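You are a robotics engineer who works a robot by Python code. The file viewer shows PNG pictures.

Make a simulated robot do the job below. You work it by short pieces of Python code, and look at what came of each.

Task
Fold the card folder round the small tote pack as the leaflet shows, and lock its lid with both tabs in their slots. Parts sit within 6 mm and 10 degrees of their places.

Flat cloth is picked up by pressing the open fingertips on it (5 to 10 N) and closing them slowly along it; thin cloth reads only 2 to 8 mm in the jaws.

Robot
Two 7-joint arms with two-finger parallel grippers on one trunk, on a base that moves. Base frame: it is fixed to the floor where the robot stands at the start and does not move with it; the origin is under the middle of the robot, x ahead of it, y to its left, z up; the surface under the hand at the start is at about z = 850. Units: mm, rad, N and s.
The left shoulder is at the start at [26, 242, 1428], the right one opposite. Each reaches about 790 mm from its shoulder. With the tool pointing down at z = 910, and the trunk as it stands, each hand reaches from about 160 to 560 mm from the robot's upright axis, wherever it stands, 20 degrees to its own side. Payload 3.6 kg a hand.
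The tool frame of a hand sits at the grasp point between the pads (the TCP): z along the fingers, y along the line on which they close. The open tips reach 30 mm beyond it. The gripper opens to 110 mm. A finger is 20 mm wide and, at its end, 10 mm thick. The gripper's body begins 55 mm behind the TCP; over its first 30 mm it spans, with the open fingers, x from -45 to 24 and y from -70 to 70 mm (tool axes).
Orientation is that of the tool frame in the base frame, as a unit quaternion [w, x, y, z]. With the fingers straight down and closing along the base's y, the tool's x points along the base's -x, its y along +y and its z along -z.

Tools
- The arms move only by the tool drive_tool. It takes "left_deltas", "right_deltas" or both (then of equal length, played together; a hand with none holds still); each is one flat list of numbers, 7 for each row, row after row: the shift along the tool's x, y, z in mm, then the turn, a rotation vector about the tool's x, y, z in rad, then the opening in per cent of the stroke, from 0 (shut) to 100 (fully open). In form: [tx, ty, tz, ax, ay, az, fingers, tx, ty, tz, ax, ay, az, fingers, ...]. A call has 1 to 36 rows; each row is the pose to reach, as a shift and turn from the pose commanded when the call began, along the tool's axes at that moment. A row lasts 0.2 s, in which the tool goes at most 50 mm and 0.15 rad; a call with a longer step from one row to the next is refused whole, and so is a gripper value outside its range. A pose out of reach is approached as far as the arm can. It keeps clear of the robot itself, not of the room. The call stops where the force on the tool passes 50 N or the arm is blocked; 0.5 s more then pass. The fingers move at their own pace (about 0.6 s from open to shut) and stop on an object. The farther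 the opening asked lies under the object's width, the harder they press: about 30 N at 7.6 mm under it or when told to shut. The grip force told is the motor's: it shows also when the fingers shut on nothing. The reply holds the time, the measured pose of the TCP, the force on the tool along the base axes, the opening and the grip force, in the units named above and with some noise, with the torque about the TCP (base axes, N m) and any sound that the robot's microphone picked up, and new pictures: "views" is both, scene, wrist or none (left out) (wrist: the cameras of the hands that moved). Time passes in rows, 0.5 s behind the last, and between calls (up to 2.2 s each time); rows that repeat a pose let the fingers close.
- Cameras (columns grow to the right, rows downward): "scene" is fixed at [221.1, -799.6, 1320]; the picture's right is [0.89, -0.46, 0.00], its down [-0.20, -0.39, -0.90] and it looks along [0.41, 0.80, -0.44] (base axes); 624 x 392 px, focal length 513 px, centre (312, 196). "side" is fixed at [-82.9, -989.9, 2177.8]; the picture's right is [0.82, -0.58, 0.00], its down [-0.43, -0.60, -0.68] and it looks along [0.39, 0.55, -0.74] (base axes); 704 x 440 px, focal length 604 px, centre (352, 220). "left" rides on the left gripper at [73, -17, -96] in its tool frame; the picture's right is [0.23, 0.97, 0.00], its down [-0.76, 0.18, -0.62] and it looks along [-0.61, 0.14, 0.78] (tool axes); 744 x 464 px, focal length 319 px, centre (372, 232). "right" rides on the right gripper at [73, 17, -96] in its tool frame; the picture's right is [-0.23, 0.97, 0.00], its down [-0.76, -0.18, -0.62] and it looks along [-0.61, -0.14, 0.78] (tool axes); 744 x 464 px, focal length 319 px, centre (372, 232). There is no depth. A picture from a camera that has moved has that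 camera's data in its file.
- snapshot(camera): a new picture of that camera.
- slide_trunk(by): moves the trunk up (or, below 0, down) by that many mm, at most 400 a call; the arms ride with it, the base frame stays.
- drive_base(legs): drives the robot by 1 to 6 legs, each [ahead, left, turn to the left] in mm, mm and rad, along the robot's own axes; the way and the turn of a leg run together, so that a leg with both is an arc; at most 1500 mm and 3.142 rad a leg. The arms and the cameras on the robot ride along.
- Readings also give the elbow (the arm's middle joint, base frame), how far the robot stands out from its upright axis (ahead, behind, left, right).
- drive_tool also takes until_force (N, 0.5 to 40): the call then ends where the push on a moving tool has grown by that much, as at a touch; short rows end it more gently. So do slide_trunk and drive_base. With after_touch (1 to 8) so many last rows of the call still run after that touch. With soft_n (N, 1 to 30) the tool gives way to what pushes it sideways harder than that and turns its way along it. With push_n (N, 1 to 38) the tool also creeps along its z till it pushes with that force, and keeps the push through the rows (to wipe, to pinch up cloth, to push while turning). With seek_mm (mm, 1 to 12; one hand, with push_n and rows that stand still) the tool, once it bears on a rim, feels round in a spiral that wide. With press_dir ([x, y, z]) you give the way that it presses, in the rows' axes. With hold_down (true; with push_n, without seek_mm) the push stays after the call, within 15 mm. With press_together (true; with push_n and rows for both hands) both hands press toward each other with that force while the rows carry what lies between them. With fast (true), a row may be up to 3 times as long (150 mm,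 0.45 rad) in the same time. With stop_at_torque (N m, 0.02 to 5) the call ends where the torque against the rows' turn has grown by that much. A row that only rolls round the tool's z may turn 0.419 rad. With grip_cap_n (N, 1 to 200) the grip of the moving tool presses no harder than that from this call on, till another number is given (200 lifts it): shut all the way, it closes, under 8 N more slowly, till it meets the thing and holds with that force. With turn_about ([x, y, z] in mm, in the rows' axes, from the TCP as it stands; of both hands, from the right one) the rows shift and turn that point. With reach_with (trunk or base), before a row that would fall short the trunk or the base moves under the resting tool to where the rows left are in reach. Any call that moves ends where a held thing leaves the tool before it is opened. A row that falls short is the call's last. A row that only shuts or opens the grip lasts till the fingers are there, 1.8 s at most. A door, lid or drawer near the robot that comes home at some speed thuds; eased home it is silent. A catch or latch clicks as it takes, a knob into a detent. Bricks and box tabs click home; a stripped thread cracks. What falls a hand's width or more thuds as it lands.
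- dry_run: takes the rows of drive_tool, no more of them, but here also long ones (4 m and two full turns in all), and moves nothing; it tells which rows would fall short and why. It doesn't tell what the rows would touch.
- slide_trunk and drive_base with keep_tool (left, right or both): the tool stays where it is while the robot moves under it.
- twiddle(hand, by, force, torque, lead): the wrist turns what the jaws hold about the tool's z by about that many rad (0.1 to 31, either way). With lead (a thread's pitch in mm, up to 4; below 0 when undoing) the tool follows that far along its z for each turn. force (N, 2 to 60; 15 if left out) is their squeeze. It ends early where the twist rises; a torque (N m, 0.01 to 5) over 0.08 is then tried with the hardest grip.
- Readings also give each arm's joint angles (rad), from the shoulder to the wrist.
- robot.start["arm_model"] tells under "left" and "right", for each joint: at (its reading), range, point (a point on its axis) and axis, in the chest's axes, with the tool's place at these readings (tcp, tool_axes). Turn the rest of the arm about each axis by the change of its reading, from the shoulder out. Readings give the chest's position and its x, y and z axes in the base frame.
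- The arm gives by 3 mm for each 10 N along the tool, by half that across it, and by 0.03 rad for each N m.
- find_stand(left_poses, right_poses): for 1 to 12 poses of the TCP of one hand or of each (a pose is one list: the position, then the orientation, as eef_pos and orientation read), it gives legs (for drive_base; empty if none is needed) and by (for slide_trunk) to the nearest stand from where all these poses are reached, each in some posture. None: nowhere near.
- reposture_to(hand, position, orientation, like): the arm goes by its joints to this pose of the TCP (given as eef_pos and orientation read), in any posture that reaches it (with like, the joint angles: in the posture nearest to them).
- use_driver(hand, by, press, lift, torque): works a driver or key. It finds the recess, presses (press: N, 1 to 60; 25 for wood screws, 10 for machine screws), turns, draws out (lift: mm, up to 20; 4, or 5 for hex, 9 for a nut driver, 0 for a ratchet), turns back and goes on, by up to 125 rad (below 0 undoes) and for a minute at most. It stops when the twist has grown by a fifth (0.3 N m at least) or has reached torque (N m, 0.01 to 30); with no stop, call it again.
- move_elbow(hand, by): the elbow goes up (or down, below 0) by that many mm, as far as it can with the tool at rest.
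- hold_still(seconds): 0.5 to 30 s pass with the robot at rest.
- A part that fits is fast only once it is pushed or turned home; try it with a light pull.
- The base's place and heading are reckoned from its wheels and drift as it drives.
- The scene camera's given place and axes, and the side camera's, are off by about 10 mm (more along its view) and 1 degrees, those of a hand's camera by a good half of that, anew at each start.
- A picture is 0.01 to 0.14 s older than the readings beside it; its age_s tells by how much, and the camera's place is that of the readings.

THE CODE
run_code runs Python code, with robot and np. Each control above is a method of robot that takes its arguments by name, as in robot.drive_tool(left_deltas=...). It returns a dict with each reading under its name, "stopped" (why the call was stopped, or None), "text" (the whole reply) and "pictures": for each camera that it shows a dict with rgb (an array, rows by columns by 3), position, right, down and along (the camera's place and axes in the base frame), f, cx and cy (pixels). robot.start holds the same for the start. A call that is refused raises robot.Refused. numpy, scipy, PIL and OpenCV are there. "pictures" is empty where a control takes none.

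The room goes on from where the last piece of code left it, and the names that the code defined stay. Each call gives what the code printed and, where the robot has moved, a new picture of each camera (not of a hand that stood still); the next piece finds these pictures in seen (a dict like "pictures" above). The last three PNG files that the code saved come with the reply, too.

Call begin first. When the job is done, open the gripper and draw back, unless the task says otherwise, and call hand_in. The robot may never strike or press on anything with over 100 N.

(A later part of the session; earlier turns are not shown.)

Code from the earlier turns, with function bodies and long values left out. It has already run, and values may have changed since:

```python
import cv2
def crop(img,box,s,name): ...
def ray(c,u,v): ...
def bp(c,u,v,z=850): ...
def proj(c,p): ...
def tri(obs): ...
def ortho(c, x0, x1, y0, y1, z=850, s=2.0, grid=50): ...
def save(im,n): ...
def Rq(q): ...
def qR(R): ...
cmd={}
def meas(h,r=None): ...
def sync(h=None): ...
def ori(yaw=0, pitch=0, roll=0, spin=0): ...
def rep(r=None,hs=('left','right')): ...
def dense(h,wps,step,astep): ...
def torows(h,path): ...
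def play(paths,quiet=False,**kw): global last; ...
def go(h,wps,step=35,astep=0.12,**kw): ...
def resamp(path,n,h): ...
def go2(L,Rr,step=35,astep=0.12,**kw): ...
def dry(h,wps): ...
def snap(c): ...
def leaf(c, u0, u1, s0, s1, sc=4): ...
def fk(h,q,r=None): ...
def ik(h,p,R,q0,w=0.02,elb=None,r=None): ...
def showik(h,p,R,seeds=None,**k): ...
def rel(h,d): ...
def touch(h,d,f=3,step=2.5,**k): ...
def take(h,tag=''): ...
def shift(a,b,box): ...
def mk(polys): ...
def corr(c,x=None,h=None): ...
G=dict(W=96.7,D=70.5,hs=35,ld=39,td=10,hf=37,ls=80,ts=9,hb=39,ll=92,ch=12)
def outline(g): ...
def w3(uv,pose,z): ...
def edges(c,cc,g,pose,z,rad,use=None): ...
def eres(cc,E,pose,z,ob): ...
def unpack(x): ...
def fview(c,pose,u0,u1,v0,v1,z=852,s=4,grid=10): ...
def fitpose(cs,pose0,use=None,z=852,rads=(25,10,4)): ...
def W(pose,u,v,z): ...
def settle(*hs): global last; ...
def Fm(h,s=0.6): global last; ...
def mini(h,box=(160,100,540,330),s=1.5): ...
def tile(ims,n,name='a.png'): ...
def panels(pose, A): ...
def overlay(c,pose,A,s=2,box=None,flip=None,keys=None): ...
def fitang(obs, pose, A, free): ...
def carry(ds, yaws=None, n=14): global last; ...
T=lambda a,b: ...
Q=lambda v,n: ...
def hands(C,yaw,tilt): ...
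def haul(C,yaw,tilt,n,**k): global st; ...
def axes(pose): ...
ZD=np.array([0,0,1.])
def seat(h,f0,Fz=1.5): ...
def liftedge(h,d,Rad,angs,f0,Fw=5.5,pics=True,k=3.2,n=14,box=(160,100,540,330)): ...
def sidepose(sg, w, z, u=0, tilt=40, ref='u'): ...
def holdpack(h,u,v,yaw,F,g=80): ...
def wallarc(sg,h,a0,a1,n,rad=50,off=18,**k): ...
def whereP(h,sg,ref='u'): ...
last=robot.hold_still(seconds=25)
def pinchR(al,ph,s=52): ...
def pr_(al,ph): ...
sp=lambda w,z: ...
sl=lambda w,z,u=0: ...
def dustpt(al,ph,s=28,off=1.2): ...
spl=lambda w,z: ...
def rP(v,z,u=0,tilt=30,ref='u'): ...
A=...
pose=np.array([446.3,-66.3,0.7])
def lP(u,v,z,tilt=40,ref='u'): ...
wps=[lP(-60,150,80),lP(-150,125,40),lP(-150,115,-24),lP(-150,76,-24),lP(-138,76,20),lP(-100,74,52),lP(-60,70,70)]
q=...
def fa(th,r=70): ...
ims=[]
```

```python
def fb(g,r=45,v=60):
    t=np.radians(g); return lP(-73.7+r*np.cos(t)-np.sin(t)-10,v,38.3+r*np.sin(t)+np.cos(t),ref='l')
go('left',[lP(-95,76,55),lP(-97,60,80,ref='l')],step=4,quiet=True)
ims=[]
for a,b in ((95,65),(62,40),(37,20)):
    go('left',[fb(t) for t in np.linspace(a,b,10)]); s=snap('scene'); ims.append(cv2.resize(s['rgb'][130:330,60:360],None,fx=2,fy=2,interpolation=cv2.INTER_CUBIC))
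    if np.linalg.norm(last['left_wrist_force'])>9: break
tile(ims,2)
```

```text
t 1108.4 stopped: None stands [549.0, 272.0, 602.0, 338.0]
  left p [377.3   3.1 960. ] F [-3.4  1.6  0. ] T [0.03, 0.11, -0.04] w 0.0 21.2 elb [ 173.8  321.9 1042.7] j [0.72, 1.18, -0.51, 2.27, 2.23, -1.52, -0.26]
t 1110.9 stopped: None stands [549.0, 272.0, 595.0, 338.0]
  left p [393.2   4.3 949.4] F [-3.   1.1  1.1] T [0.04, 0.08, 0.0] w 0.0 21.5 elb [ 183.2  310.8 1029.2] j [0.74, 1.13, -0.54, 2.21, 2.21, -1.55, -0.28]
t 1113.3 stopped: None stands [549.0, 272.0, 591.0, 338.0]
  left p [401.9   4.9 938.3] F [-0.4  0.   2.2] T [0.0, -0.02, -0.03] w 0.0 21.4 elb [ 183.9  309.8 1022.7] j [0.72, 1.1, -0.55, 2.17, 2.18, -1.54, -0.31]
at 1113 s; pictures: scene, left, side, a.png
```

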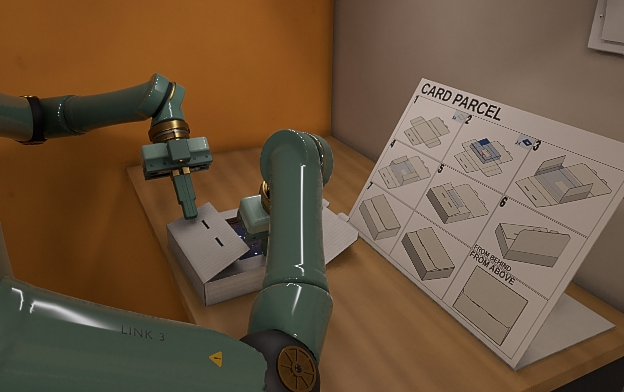

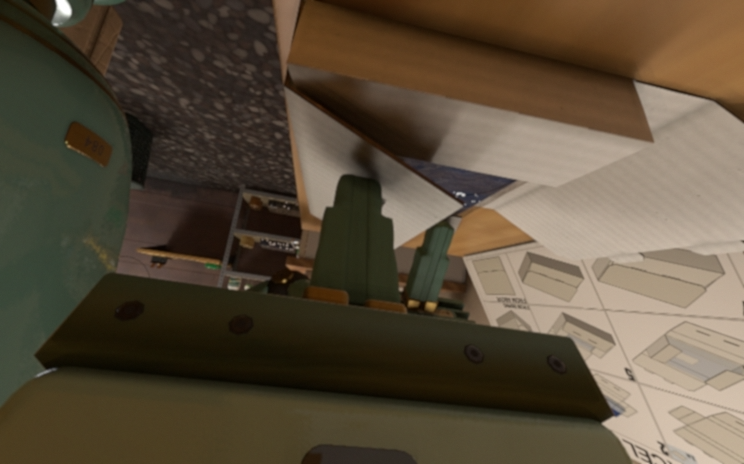

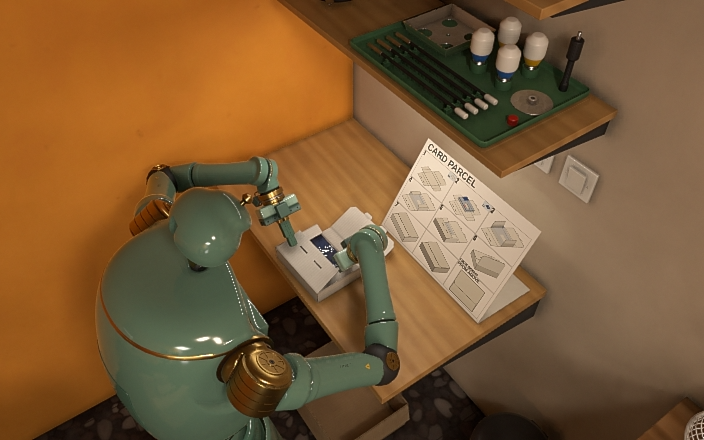

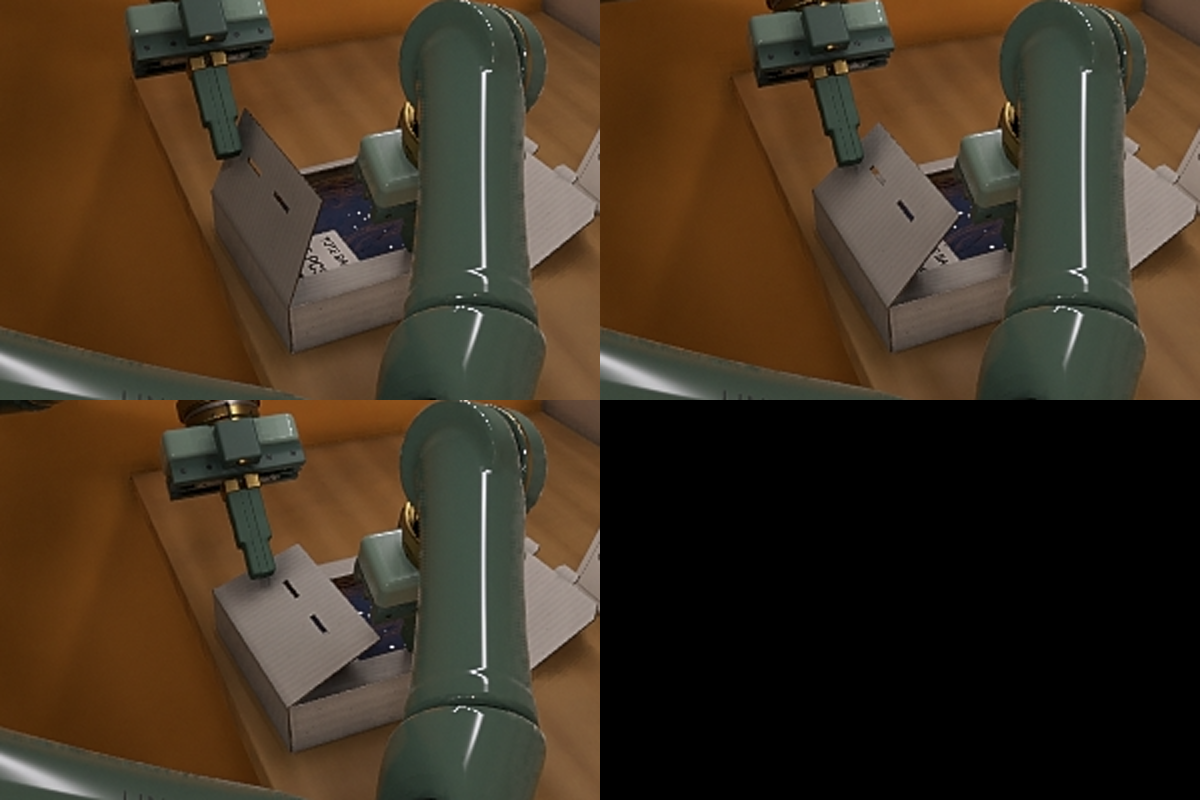

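```python
go('left',[fb(t) for t in np.linspace(17,3,6)],quiet=True)
go('left',[(rel('left',[0,0,-12]),)],step=0.8,until_force=6); whereP('left',1,'l')
go('left',[(rel('left',[0,0,-1.5]),)],step=0.8)
sync('right'); go('right',[(rel('right',[0,0,8]),),sl(0,60,45),sl(40,100,20)],step=6,quiet=True)
go('right',[([450,-200,975],ori(90.5,8),100)],quiet=True); settle('right')
cr=take('right'); A['F']=[91,92]; A['R']=[90,90]; A['L']=[88,92]
save(overlay(cr,pose,A,s=2.5,box=(100,50,620,330)),'a.png')
```

```text
resync left miss [-0.9  0.7 -9.6] 0.002
t 1117.2 stopped: stopped in row 9 (left hand): the force on the tool changed by as much as was asked; the commanded pose now lies on the row's line, as far along as the tool got stands [549.0, 272.0, 587.0, 339.0]
  left p [407.5   4.1 919.2] F [-0.9 -0.2  3.2] T [-0.02, -0.02, -0.03] w 0.0 20.8 elb [ 183.   304.2 1008.2] j [0.67, 1.07, -0.54, 2.14, 2.14, -1.55, -0.34]
w -39.6 z 39.3
t 1117.7 stopped: None stands [549.0, 272.0, 587.0, 339.0]
  left p [407.5   4.1 918.9] F [-0.2  1.9  6. ] T [-0.05, -0.02, -0.04] w 0.0 20.9 elb [ 184.   300.8 1009.8] j [0.67, 1.07, -0.54, 2.14, 2.14, -1.55, -0.34]
at 1124 s; pictures: scene, right, left, side, a.png
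```

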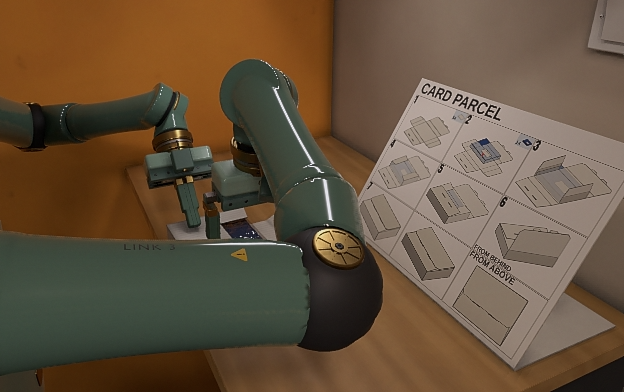

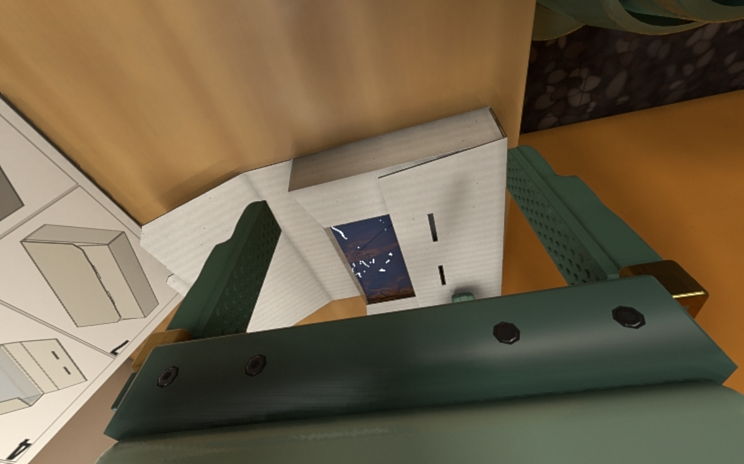

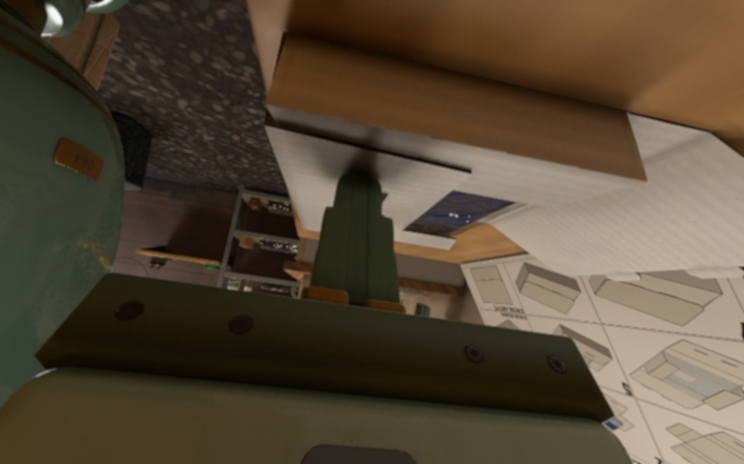

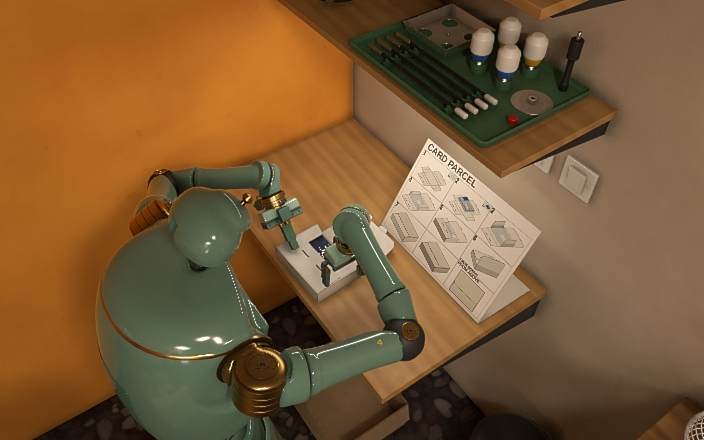

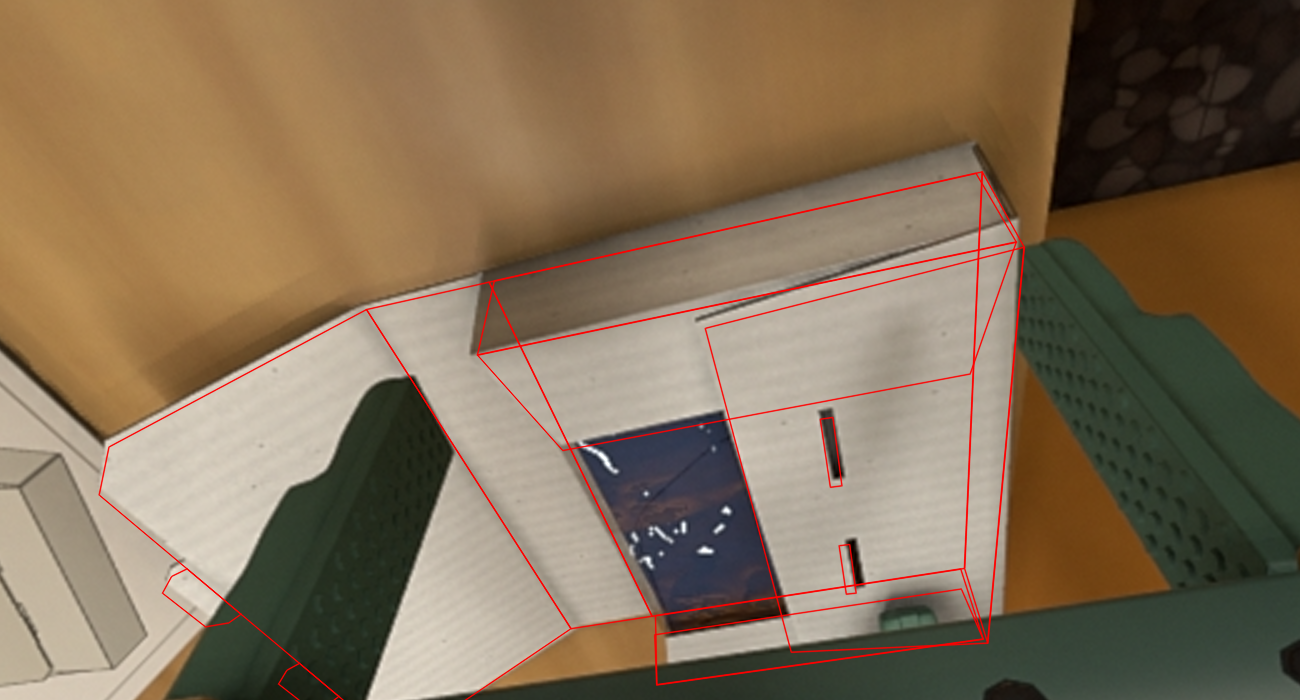

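```python
q=lambda x,y:(100+x/2.5,50+y/2.5)
obs=[(cr,'R0',0,*q(974,142)),(cr,'R0',3,*q(485,270)),(cr,'R1',3,*q(471,353)),(cr,'F1',0,*q(1019,217)),(cr,'F1',1,*q(697,321)),(cr,'F1_2',0,*q(833,408)),(cr,'F1_2',1,*q(820,410)),(cr,'F1_2',3,*q(843,477)),(cr,'F1_1',0,*q(856,539)),(cr,'F1_1',3,*q(864,585)),(cr,'B0',1,*q(366,306)),(cr,'B1',1,*q(105,441))]
pose,A=fitang(obs,pose,A,[('p',0),('p',1),('p',2),('F',0),('F',1),('R',0),('B',1)]); udir,vdir=axes(pose)
for i in range(2): print(Fm('left',30))
```

```text
fit {('p', 0): 443.7, ('p', 1): -72.8, ('p', 2): 2.7, ('F', 0): 92.3, ('F', 1): 87.8, ('R', 0): 94.0, ('B', 1): 28.3} res [-0.1  0.8  0.7  0.5  0.8 -0.5  0.2 -0.1 -0.5  0.2 -0.4 -0.5 -0.4 -0.2  0.8  0.1  0.  -0.6  0.5  0.9 -2.3 -0.7  0.8  0. ]
[-0.1 -0.6  7.5]
[-0.7  1.1  6.7]
at 1184 s; pictures: scene, side
```

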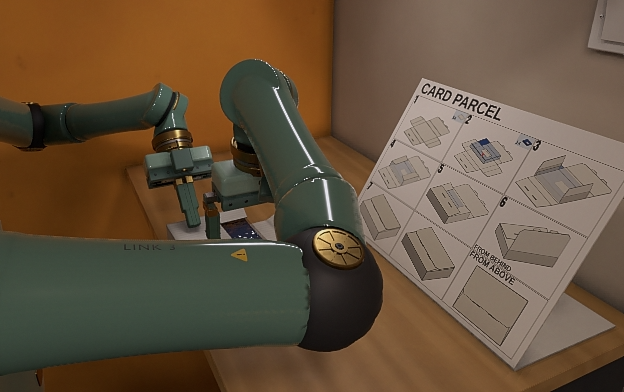

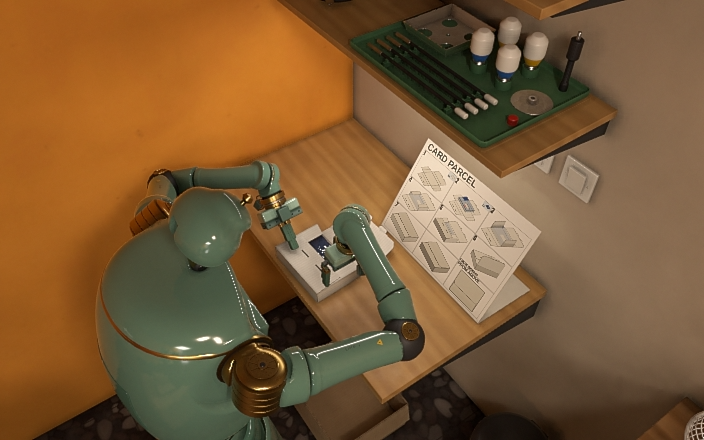

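```python
go('right',[(*rP(-75,90,-56,40,'l'),0),rP(-62,55,-56,40,'l')],step=20,quiet=True); settle('right')
go('right',[rP(-62,46,-56,40,'l')],step=3,quiet=True)
go('right',[rP(-62,30,-56,40,'l')],step=0.8,until_force=6,quiet=True); whereP('right',-1,'l')
go('right',[(rel('right',[0,0,-4]),)],step=0.8)
sync('left'); go('left',[(rel('left',[0,0,10]),),lP(-30,90,80)],step=5,quiet=True)
go('left',[(W(pose,60,70,1000),ori(-20),0),(W(pose,200,67,990),ori(2.7),0)],step=25); settle('left')
cl=take('left'); cr=take('right')
save(np.vstack([overlay(cl,pose,A,s=1.6,box=(0,0,744,330),keys=['B']),overlay(cr,pose,A,s=1.6,box=(0,0,744,330),keys=['B','F','R'])]),'a.png')
```

```text
w -35.3 z 40.2
t 1192.1 stopped: None stands [463.0, 272.0, 587.0, 382.0]
  right p [ 390.2 -150.8  919.7] F [ 0.1  0.7 12.3] T [0.14, 0.02, 0.02] w 0.0 22.3 elb [ 310.5 -514.8  933.2] j [0.96, 0.31, -0.97, 2.05, 1.65, -1.7, 0.26]
t 1198.8 stopped: None stands [692.0, 272.0, 411.0, 382.0]
  left p [639.1   6.6 990.9] F [ 1.1 -1.3 -0.9] T [0.04, 0.0, -0.02] w 0.0 21.0 elb [ 383.2  137.1 1132. ] j [1.7, 0.4, -1.28, 1.0, 2.15, -2.2, 1.39]
at 1199 s; pictures: scene, right, left, side, a.png
```

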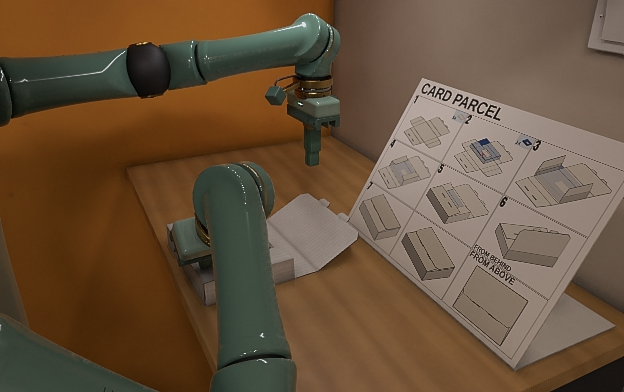

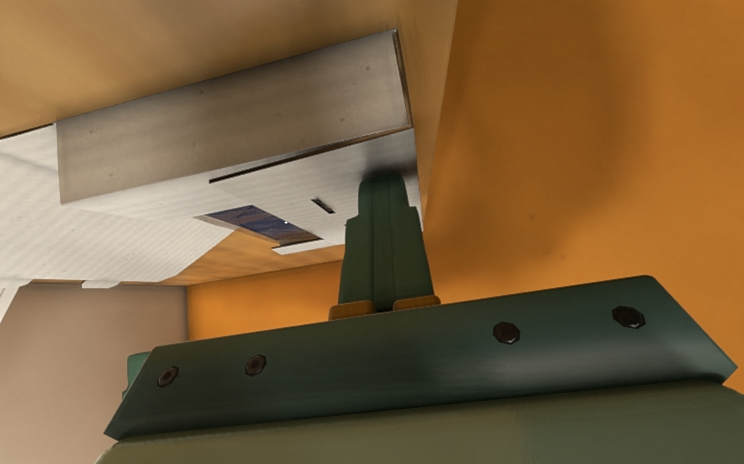

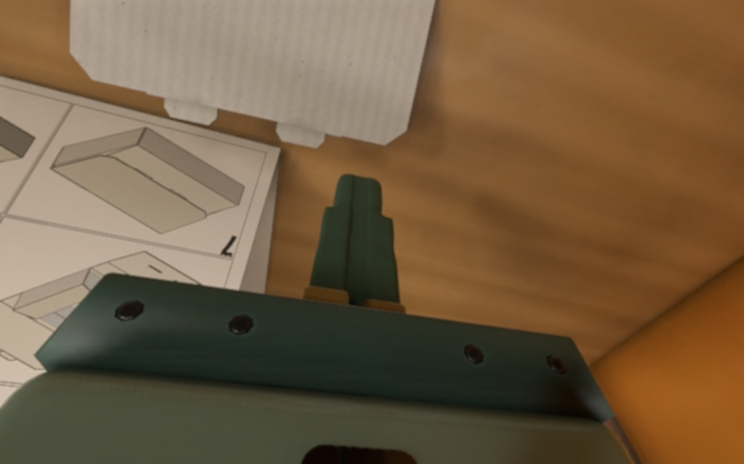

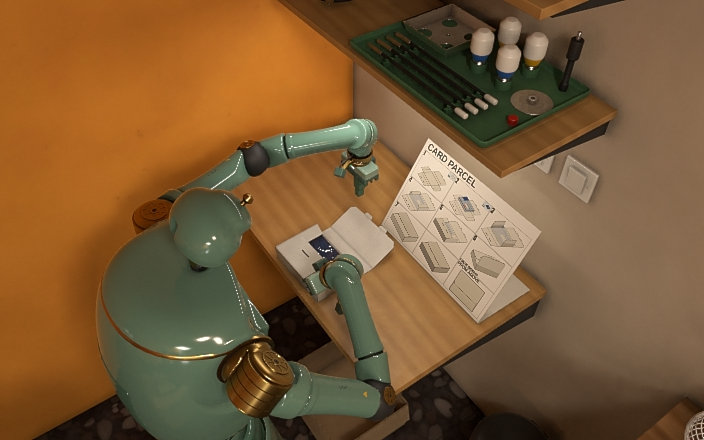

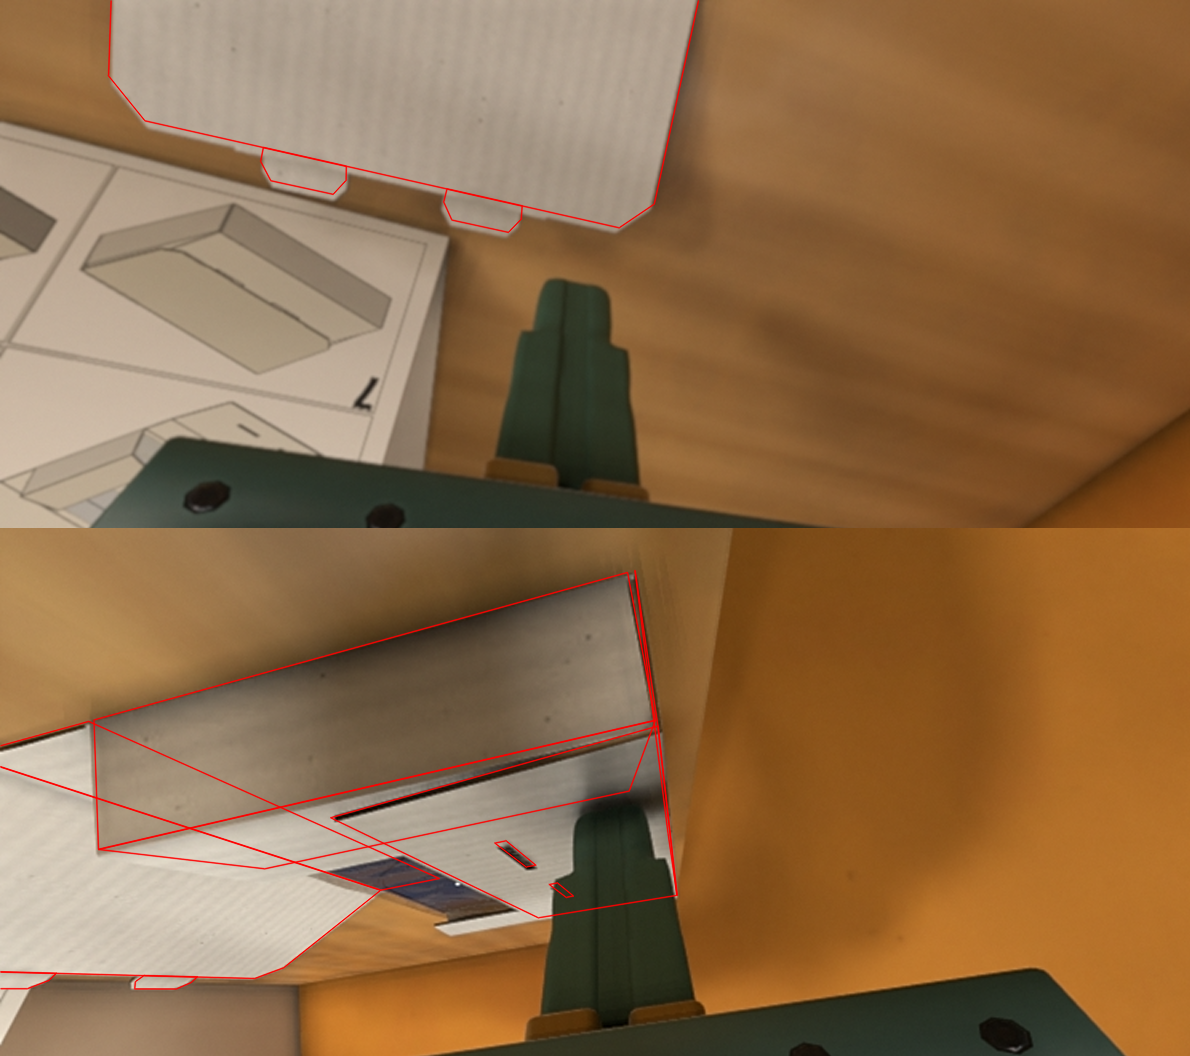

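```python
oV=ori(pose[2])
def vf(u,z,v=67): return (W(pose,u+10,v,851+z+30),oV,0)   # near face of the shut fingers at u, tip at height z
go('left',[vf(204,70),vf(204,31)],step=8,quiet=True)
def lidarc(a,b,n):
    out=[]
    for f in np.radians(np.linspace(a,b,n)):
        if f<=np.pi/2: out.append(vf(114.9+94.6*np.cos(f)+0.5,94.6*np.sin(f)-15))
        else: out.append(vf(114.9+79.6*np.cos(f)+0.8,79.6*np.sin(f)))
    return out
ims=[]
for a,b in ((29,60),(63,90),(92,112)):
    go('left',lidarc(a,b,14)); s=snap('scene'); ims.append(cv2.resize(s['rgb'][110:310,150:400],None,fx=2,fy=2,interpolation=cv2.INTER_CUBIC))
go('left',lidarc(110,92,5)+[vf(135,76),vf(155,72),vf(155,115)],step=5,quiet=True); settle('left')
s=snap('scene'); ims.append(cv2.resize(s['rgb'][110:310,150:400],None,fx=2,fy=2,interpolation=cv2.INTER_CUBIC)); tile(ims,2)
cl=take('left'); A['B']=[0,75,0]; save(overlay(cl,pose,A,s=2,box=(0,0,600,330),keys=['B']),'b.png')
```

```text
t 1205.1 stopped: None stands [666.0, 272.0, 435.0, 382.0]
  left p [613.8  -1.  947.6] F [2.1 0.7 2.2] T [-0.03, -0.01, -0.03] w 0.0 21.3 elb [ 375.   155.7 1106.1] j [1.61, 0.48, -1.3, 1.19, 2.1, -2.12, 1.45]
t 1208.2 stopped: None stands [622.0, 272.0, 469.0, 382.0]
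  left p [566.1  -3.8 959.4] F [1.3 0.5 0.9] T [-0.02, 0.01, 0.02] w 0.0 21.4 elb [ 357.5  192.1 1109.1] j [1.61, 0.6, -1.32, 1.48, 2.18, -2.15, 1.64]
t 1211.5 stopped: None stands [593.0, 272.0, 486.0, 382.0]
  left p [536.1  -2.3 953.4] F [1.1 0.  1.2] T [0.04, -0.02, -0.02] w 0.0 21.5 elb [ 343.2  211.9 1105.8] j [1.6, 0.67, -1.34, 1.64, 2.19, -2.12, 1.72]
at 1218 s; pictures: scene, left, side, a.png, b.png
```

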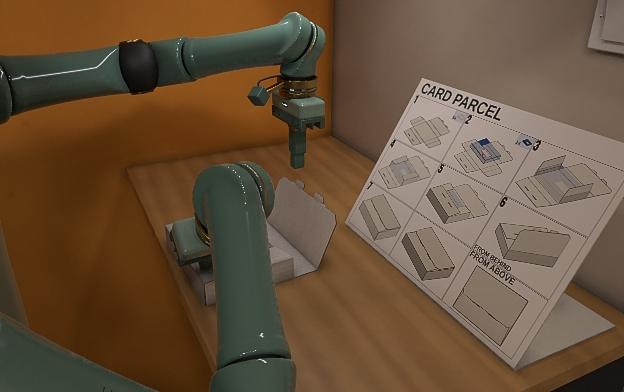

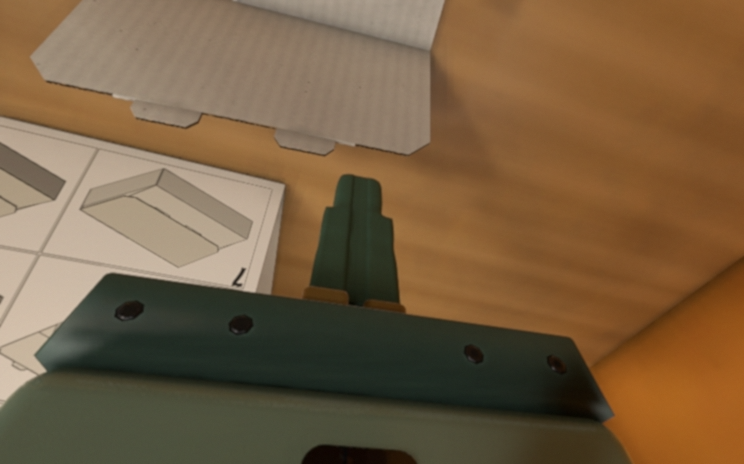

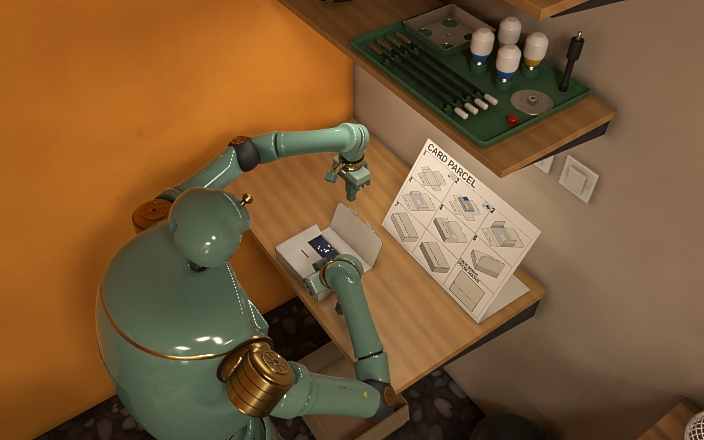

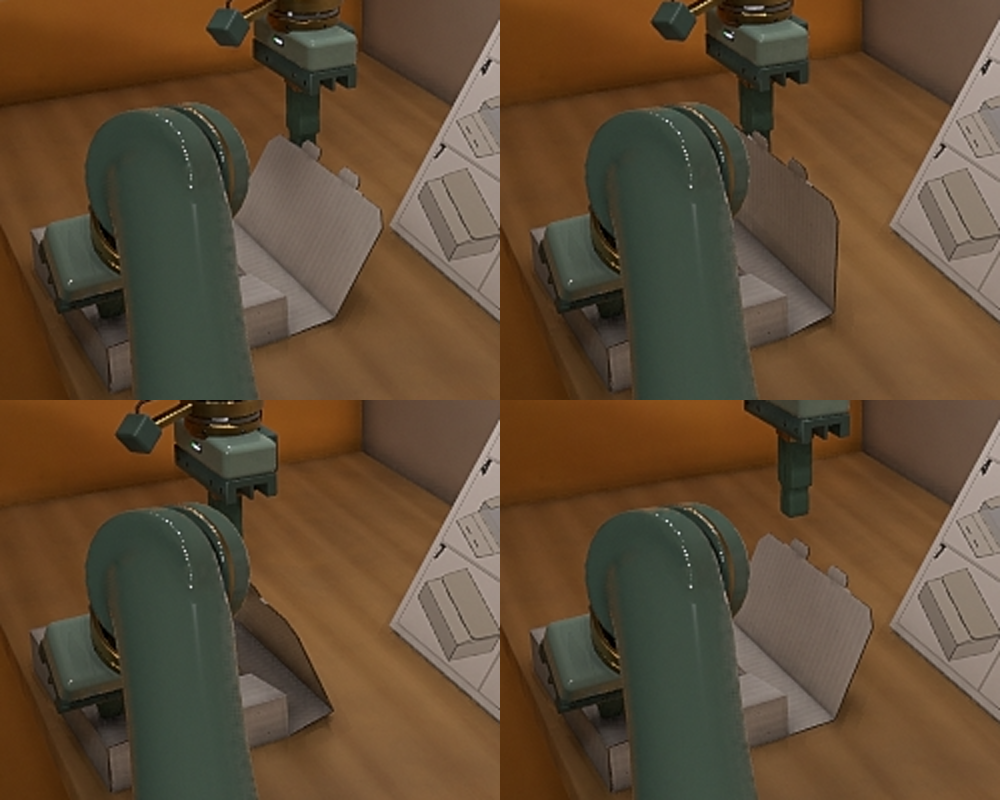

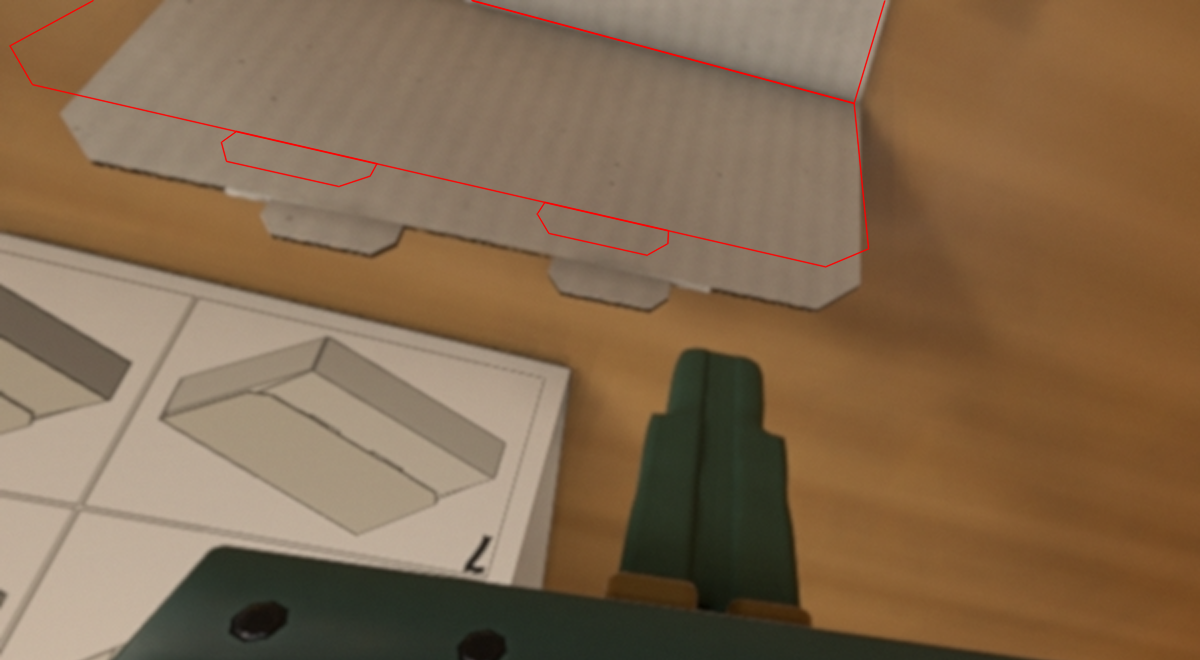

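```python
q=lambda x,y:(x/2,y/2)
obs=[(cl,'B1',1,*q(60,113)),(cl,'B1',2,*q(93,161)),(cl,'B1',3,*q(817,308)),(cl,'B1',4,*q(862,284)),(cl,'B1',5,*q(861,101))]
po_,A=fitang(obs,pose,A,[('B',0),('B',1),('p',1)])
crop(cl['rgb'],(100,70,380,180),5,'b.png')
oP=lambda d:ori(pose[2],d-90,0,-90)     # jaws across the lid; d = direction of the tab from the outward horizontal
Pn=panels(pose,A); cre=(Pn['B2'][0]+Pn['B2'][5])/2; print(cre)
go('left',[(cre+[0,0,75],ori(pose[2]-45),20),(cre+[0,0,55],oP(90),20)],step=15); settle('left')
cl2=take('left'); save(overlay(cl2,pose,A,s=3,box=(200,80,560,330),keys=['B']),'a.png')
```

```text
fit {('B', 0): 0.3, ('B', 1): 65.4, ('p', 1): -70.4} res [ 1.8 -1.9 -0.6 -2.9 -0.4  2.7 -1.5  2.7 -0.   2.4]
[595.8 -32.5 937.5]
t 1221.1 stopped: None stands [654.0, 272.0, 419.0, 382.0]
  left p [595.8 -31.4 991.7] F [-0.3  0.3 -0.2] T [-0.01, 0.01, 0.03] w 22.0 0.0 elb [ 376.9  138.4 1088.7] j [1.53, 0.4, -1.03, 1.28, 2.2, -2.49, 0.21]
at 1222 s; pictures: scene, left, side, b.png, a.png
```

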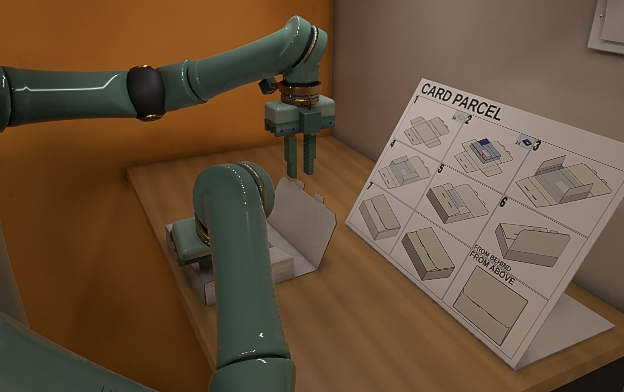

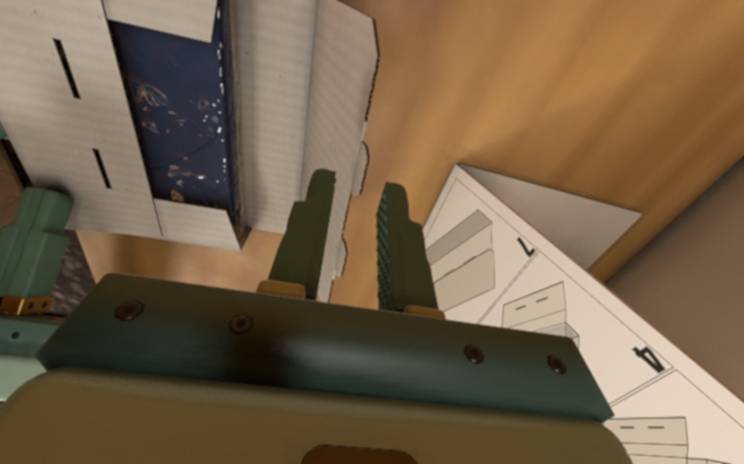

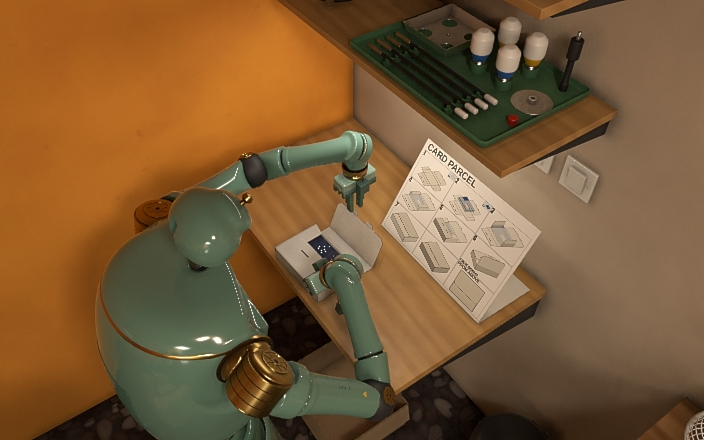

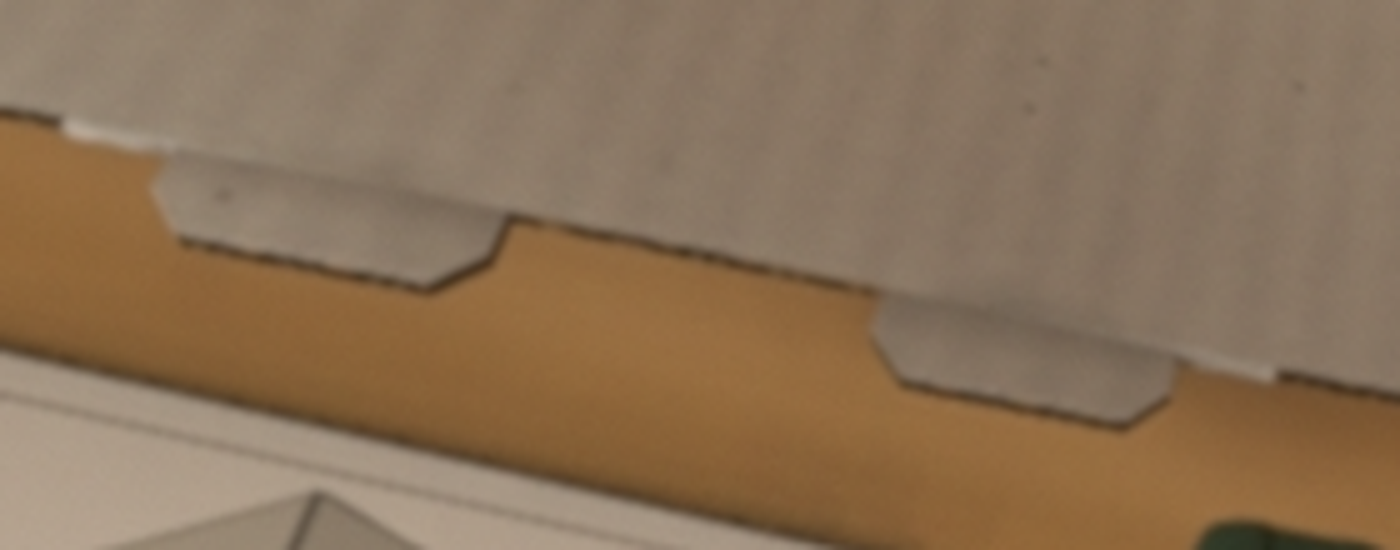

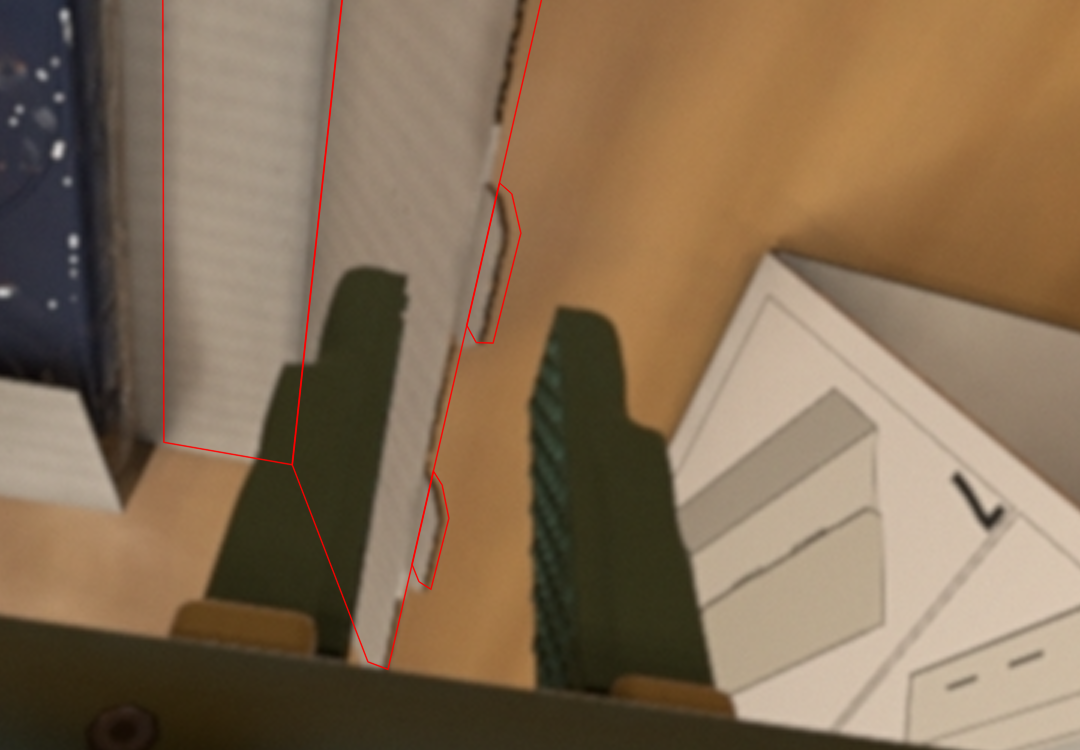

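```python
q2=lambda x,y:(200+x/3,80+y/3); q3=lambda x,y:(100+x/5,70+y/5)
obs2=obs+[(cl2,'B2',5,*q2(487,184)),(cl2,'B2',3,*q2(507,232)),(cl2,'B2',2,*q2(483,340)),(cl2,'B2_1',5,*q2(428,473)),(cl2,'B2_1',3,*q2(443,520)),(cl2,'B2_1',2,*q2(424,588)),(cl2,'B1',0,*q2(290,461)),
 (cl,'B2',2,*q3(900,381)),(cl,'B2',3,*q3(1126,427)),(cl,'B2_1',2,*q3(180,240)),(cl,'B2_1',3,*q3(428,289))]
poB,AB=fitang(obs2,pose,A,[('B',0),('B',1),('p',0),('p',1),('p',2)])
Pn=panels(poB,AB); cre=(Pn['B2'][0]+Pn['B2'][5])/2; print(cre)
print('tri',tri([(corr(cl),*q3(1126,427)),(corr(cl2),*q2(507,232))]),Pn['B2'][3])
print('tri',tri([(corr(cl),*q3(900,381)),(corr(cl2),*q2(483,340))]),Pn['B2'][2])
```

```text
fit {('B', 0): 2.7, ('B', 1): 63.4, ('p', 0): 443.6, ('p', 1): -73.1, ('p', 2): 3.7} res [-1.3  0.8 -3.8 -0.7  1.1  0.   0.3 -0.4  0.3 -0.9  1.8 -3.9  2.4 -3.   1.8 -1.2  1.4 -1.6  1.6 -1.3  2.5  0.1  2.1  1.3  0.1 -0.8  0.2 -1.2 -2.8
 -1.3 -1.5 -1.2]
[594.2 -30.2 939.5]
tri (array([596.7, -18.9, 953.5]), [array([-0.1,  0.1]), array([-0.1, -0.1])]) [597.9 -18.9 949.5]
tri (array([598.4, -40.3, 952.2]), [array([ 0.2, -0.2]), array([0.1, 0.2])]) [599.4 -40.9 949.5]
at 1222 s; pictures: none, as the robot has not moved
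```

```python
print(tri([(corr(cl),*q3(1172,358)),(corr(cl2),*q2(487,184))]))
print(tri([(corr(cl),*q3(428,289)),(corr(cl2),*q2(443,520))]),tri([(corr(cl),*q3(180,240)),(corr(cl2),*q2(424,588))]),tri([(corr(cl),*q3(510,216)),(corr(cl2),*q2(428,473))]))
print(tri([(corr(cl),*q(862,284)),(corr(cl2),374,20)]),Pn['B1'][4])
tipL=np.array([597.5,-29.6,952.8])
go('left',[(tipL+[-1.5,0,30-5],oP(90),16)],step=3); settle('left')
cl3=take('left'); save(overlay(cl3,poB,AB,s=5,box=(280,100,460,300),keys=['B']),'a.png')
```

```text
(array([592.5, -16. , 944.4]), [array([ 0.1, -0.1]), array([0.1, 0.2])])
(array([600.9, -82.5, 953.3]), [array([-0.3,  0.2]), array([-0.1, -0.2])]) (array([ 601.6, -102.9,  953.6]), [array([ 0.4, -0.3]), array([0.1, 0.3])]) (array([596.3, -79. , 944. ]), [array([-0.5,  0.4]), array([-0.2, -0.4])])
(array([584.1,  33.1, 933.7]), [array([-1.2,  0.8]), array([-1. , -1.7])]) [585.1  35.1 928.5]
t 1223.0 stopped: None stands [654.0, 272.0, 421.0, 382.0]
  left p [596.5 -29.8 977.5] F [ 1.  -1.1  1.1] T [0.02, 0.02, -0.01] w 18.0 0.1 elb [ 373.8  137.9 1078.8] j [1.49, 0.4, -1.02, 1.29, 2.15, -2.46, 0.18]
at 1224 s; pictures: scene, left, side, a.png
```

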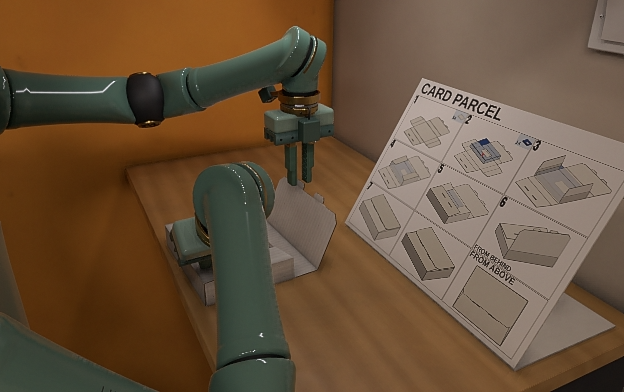

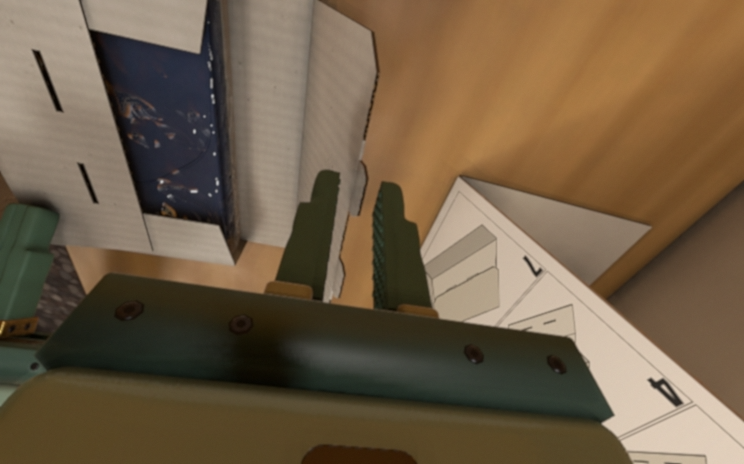

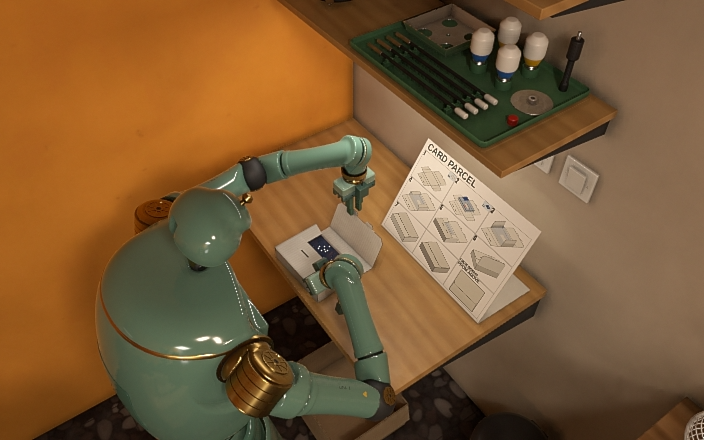

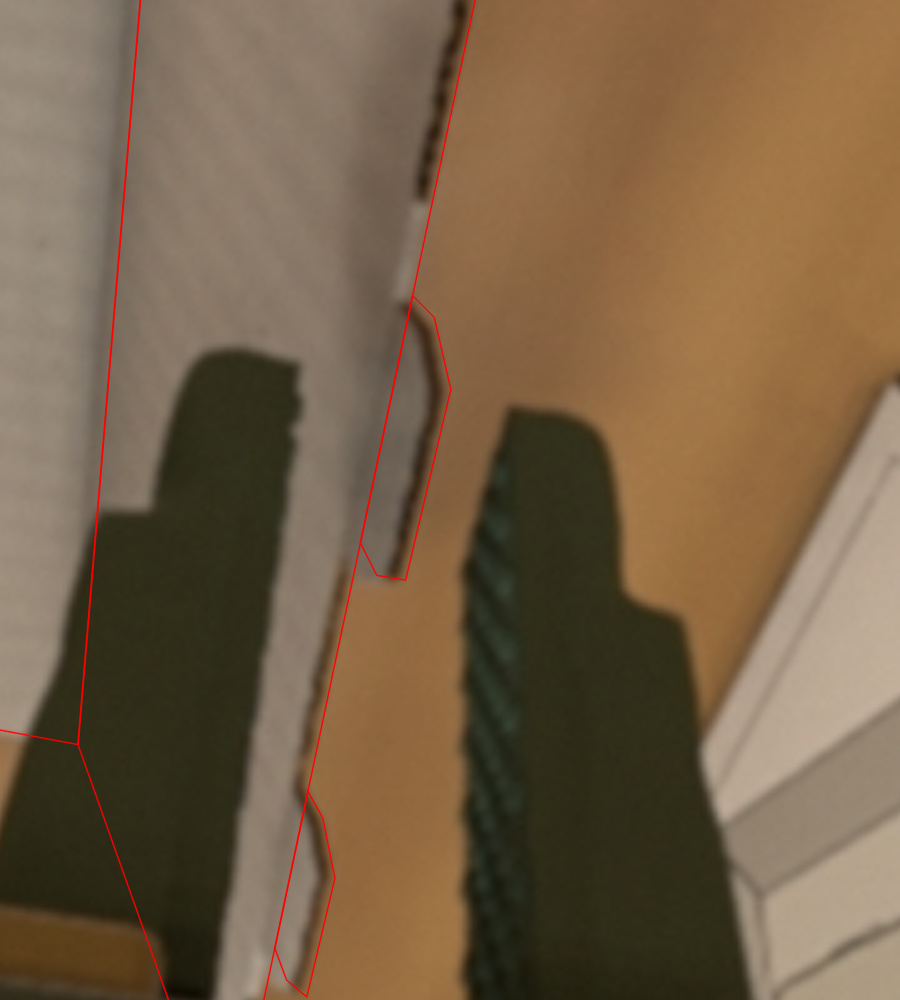

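```python
udB,vdB=axes(poB)
oP=lambda d:ori(3.2,d-90,0,-90)
def tabpath(C0,ph0,steps,gap=4.0):
    out=[]
    for ph,d,lift in steps:
        f,f0_,dd=np.radians([ph,ph0,d])
        C=C0+udB*94.6*(np.cos(f)-np.cos(f0_))+ZD*(94.6*(np.sin(f)-np.sin(f0_))+lift)
        out.append((C+(udB*np.cos(dd)+ZD*np.sin(dd))*(30+gap),oP(d),0))
    return out
C0=np.array([594.3,-29.8,941.5])
go('left',[(C0+[0,0,34],oP(90),16)],step=1,quiet=True)
p=cmd['left'][0].copy(); go('left',[(p,None,10),(p,None,6),(p,None,3),(p,None,0),(p,None,0),(p,None,0)])
ims=[overlay(take('left'),poB,None,s=3,box=(270,100,470,300))]
steps=[(66+(38-66)*t,90+53*t,4*t) for t in np.linspace(0,1,25)]
dry('left',tabpath(C0,66,steps[::6]))
go('left',tabpath(C0,66,steps[1:13])); ims.append(overlay(take('left'),poB,None,s=3,box=(270,100,470,300)))
tile(ims,2)
```

```text
t 1226.3 stopped: None stands [652.0, 272.0, 422.0, 382.0]
  left p [593.6 -27.9 974.9] F [-0.5  0.3  0.8] T [0.02, 0.0, 0.01] w 0.9 30.1 elb [ 372.6  140.8 1080.4] j [1.5, 0.41, -1.03, 1.3, 2.16, -2.46, 0.2]
every row is in reach
t 1229.4 stopped: None stands [626.0, 272.0, 448.0, 382.0]
  left p [598.8 -29.6 960.3] F [-1.6  0.3 -0.8] T [-0.08, 0.11, -0.07] w 0.9 30.2 elb [ 339.8  166.8 1017.1] j [1.24, 0.5, -0.88, 1.73, 1.52, -2.19, 0.09]
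at 1229 s; pictures: scene, left, side, a.png
```

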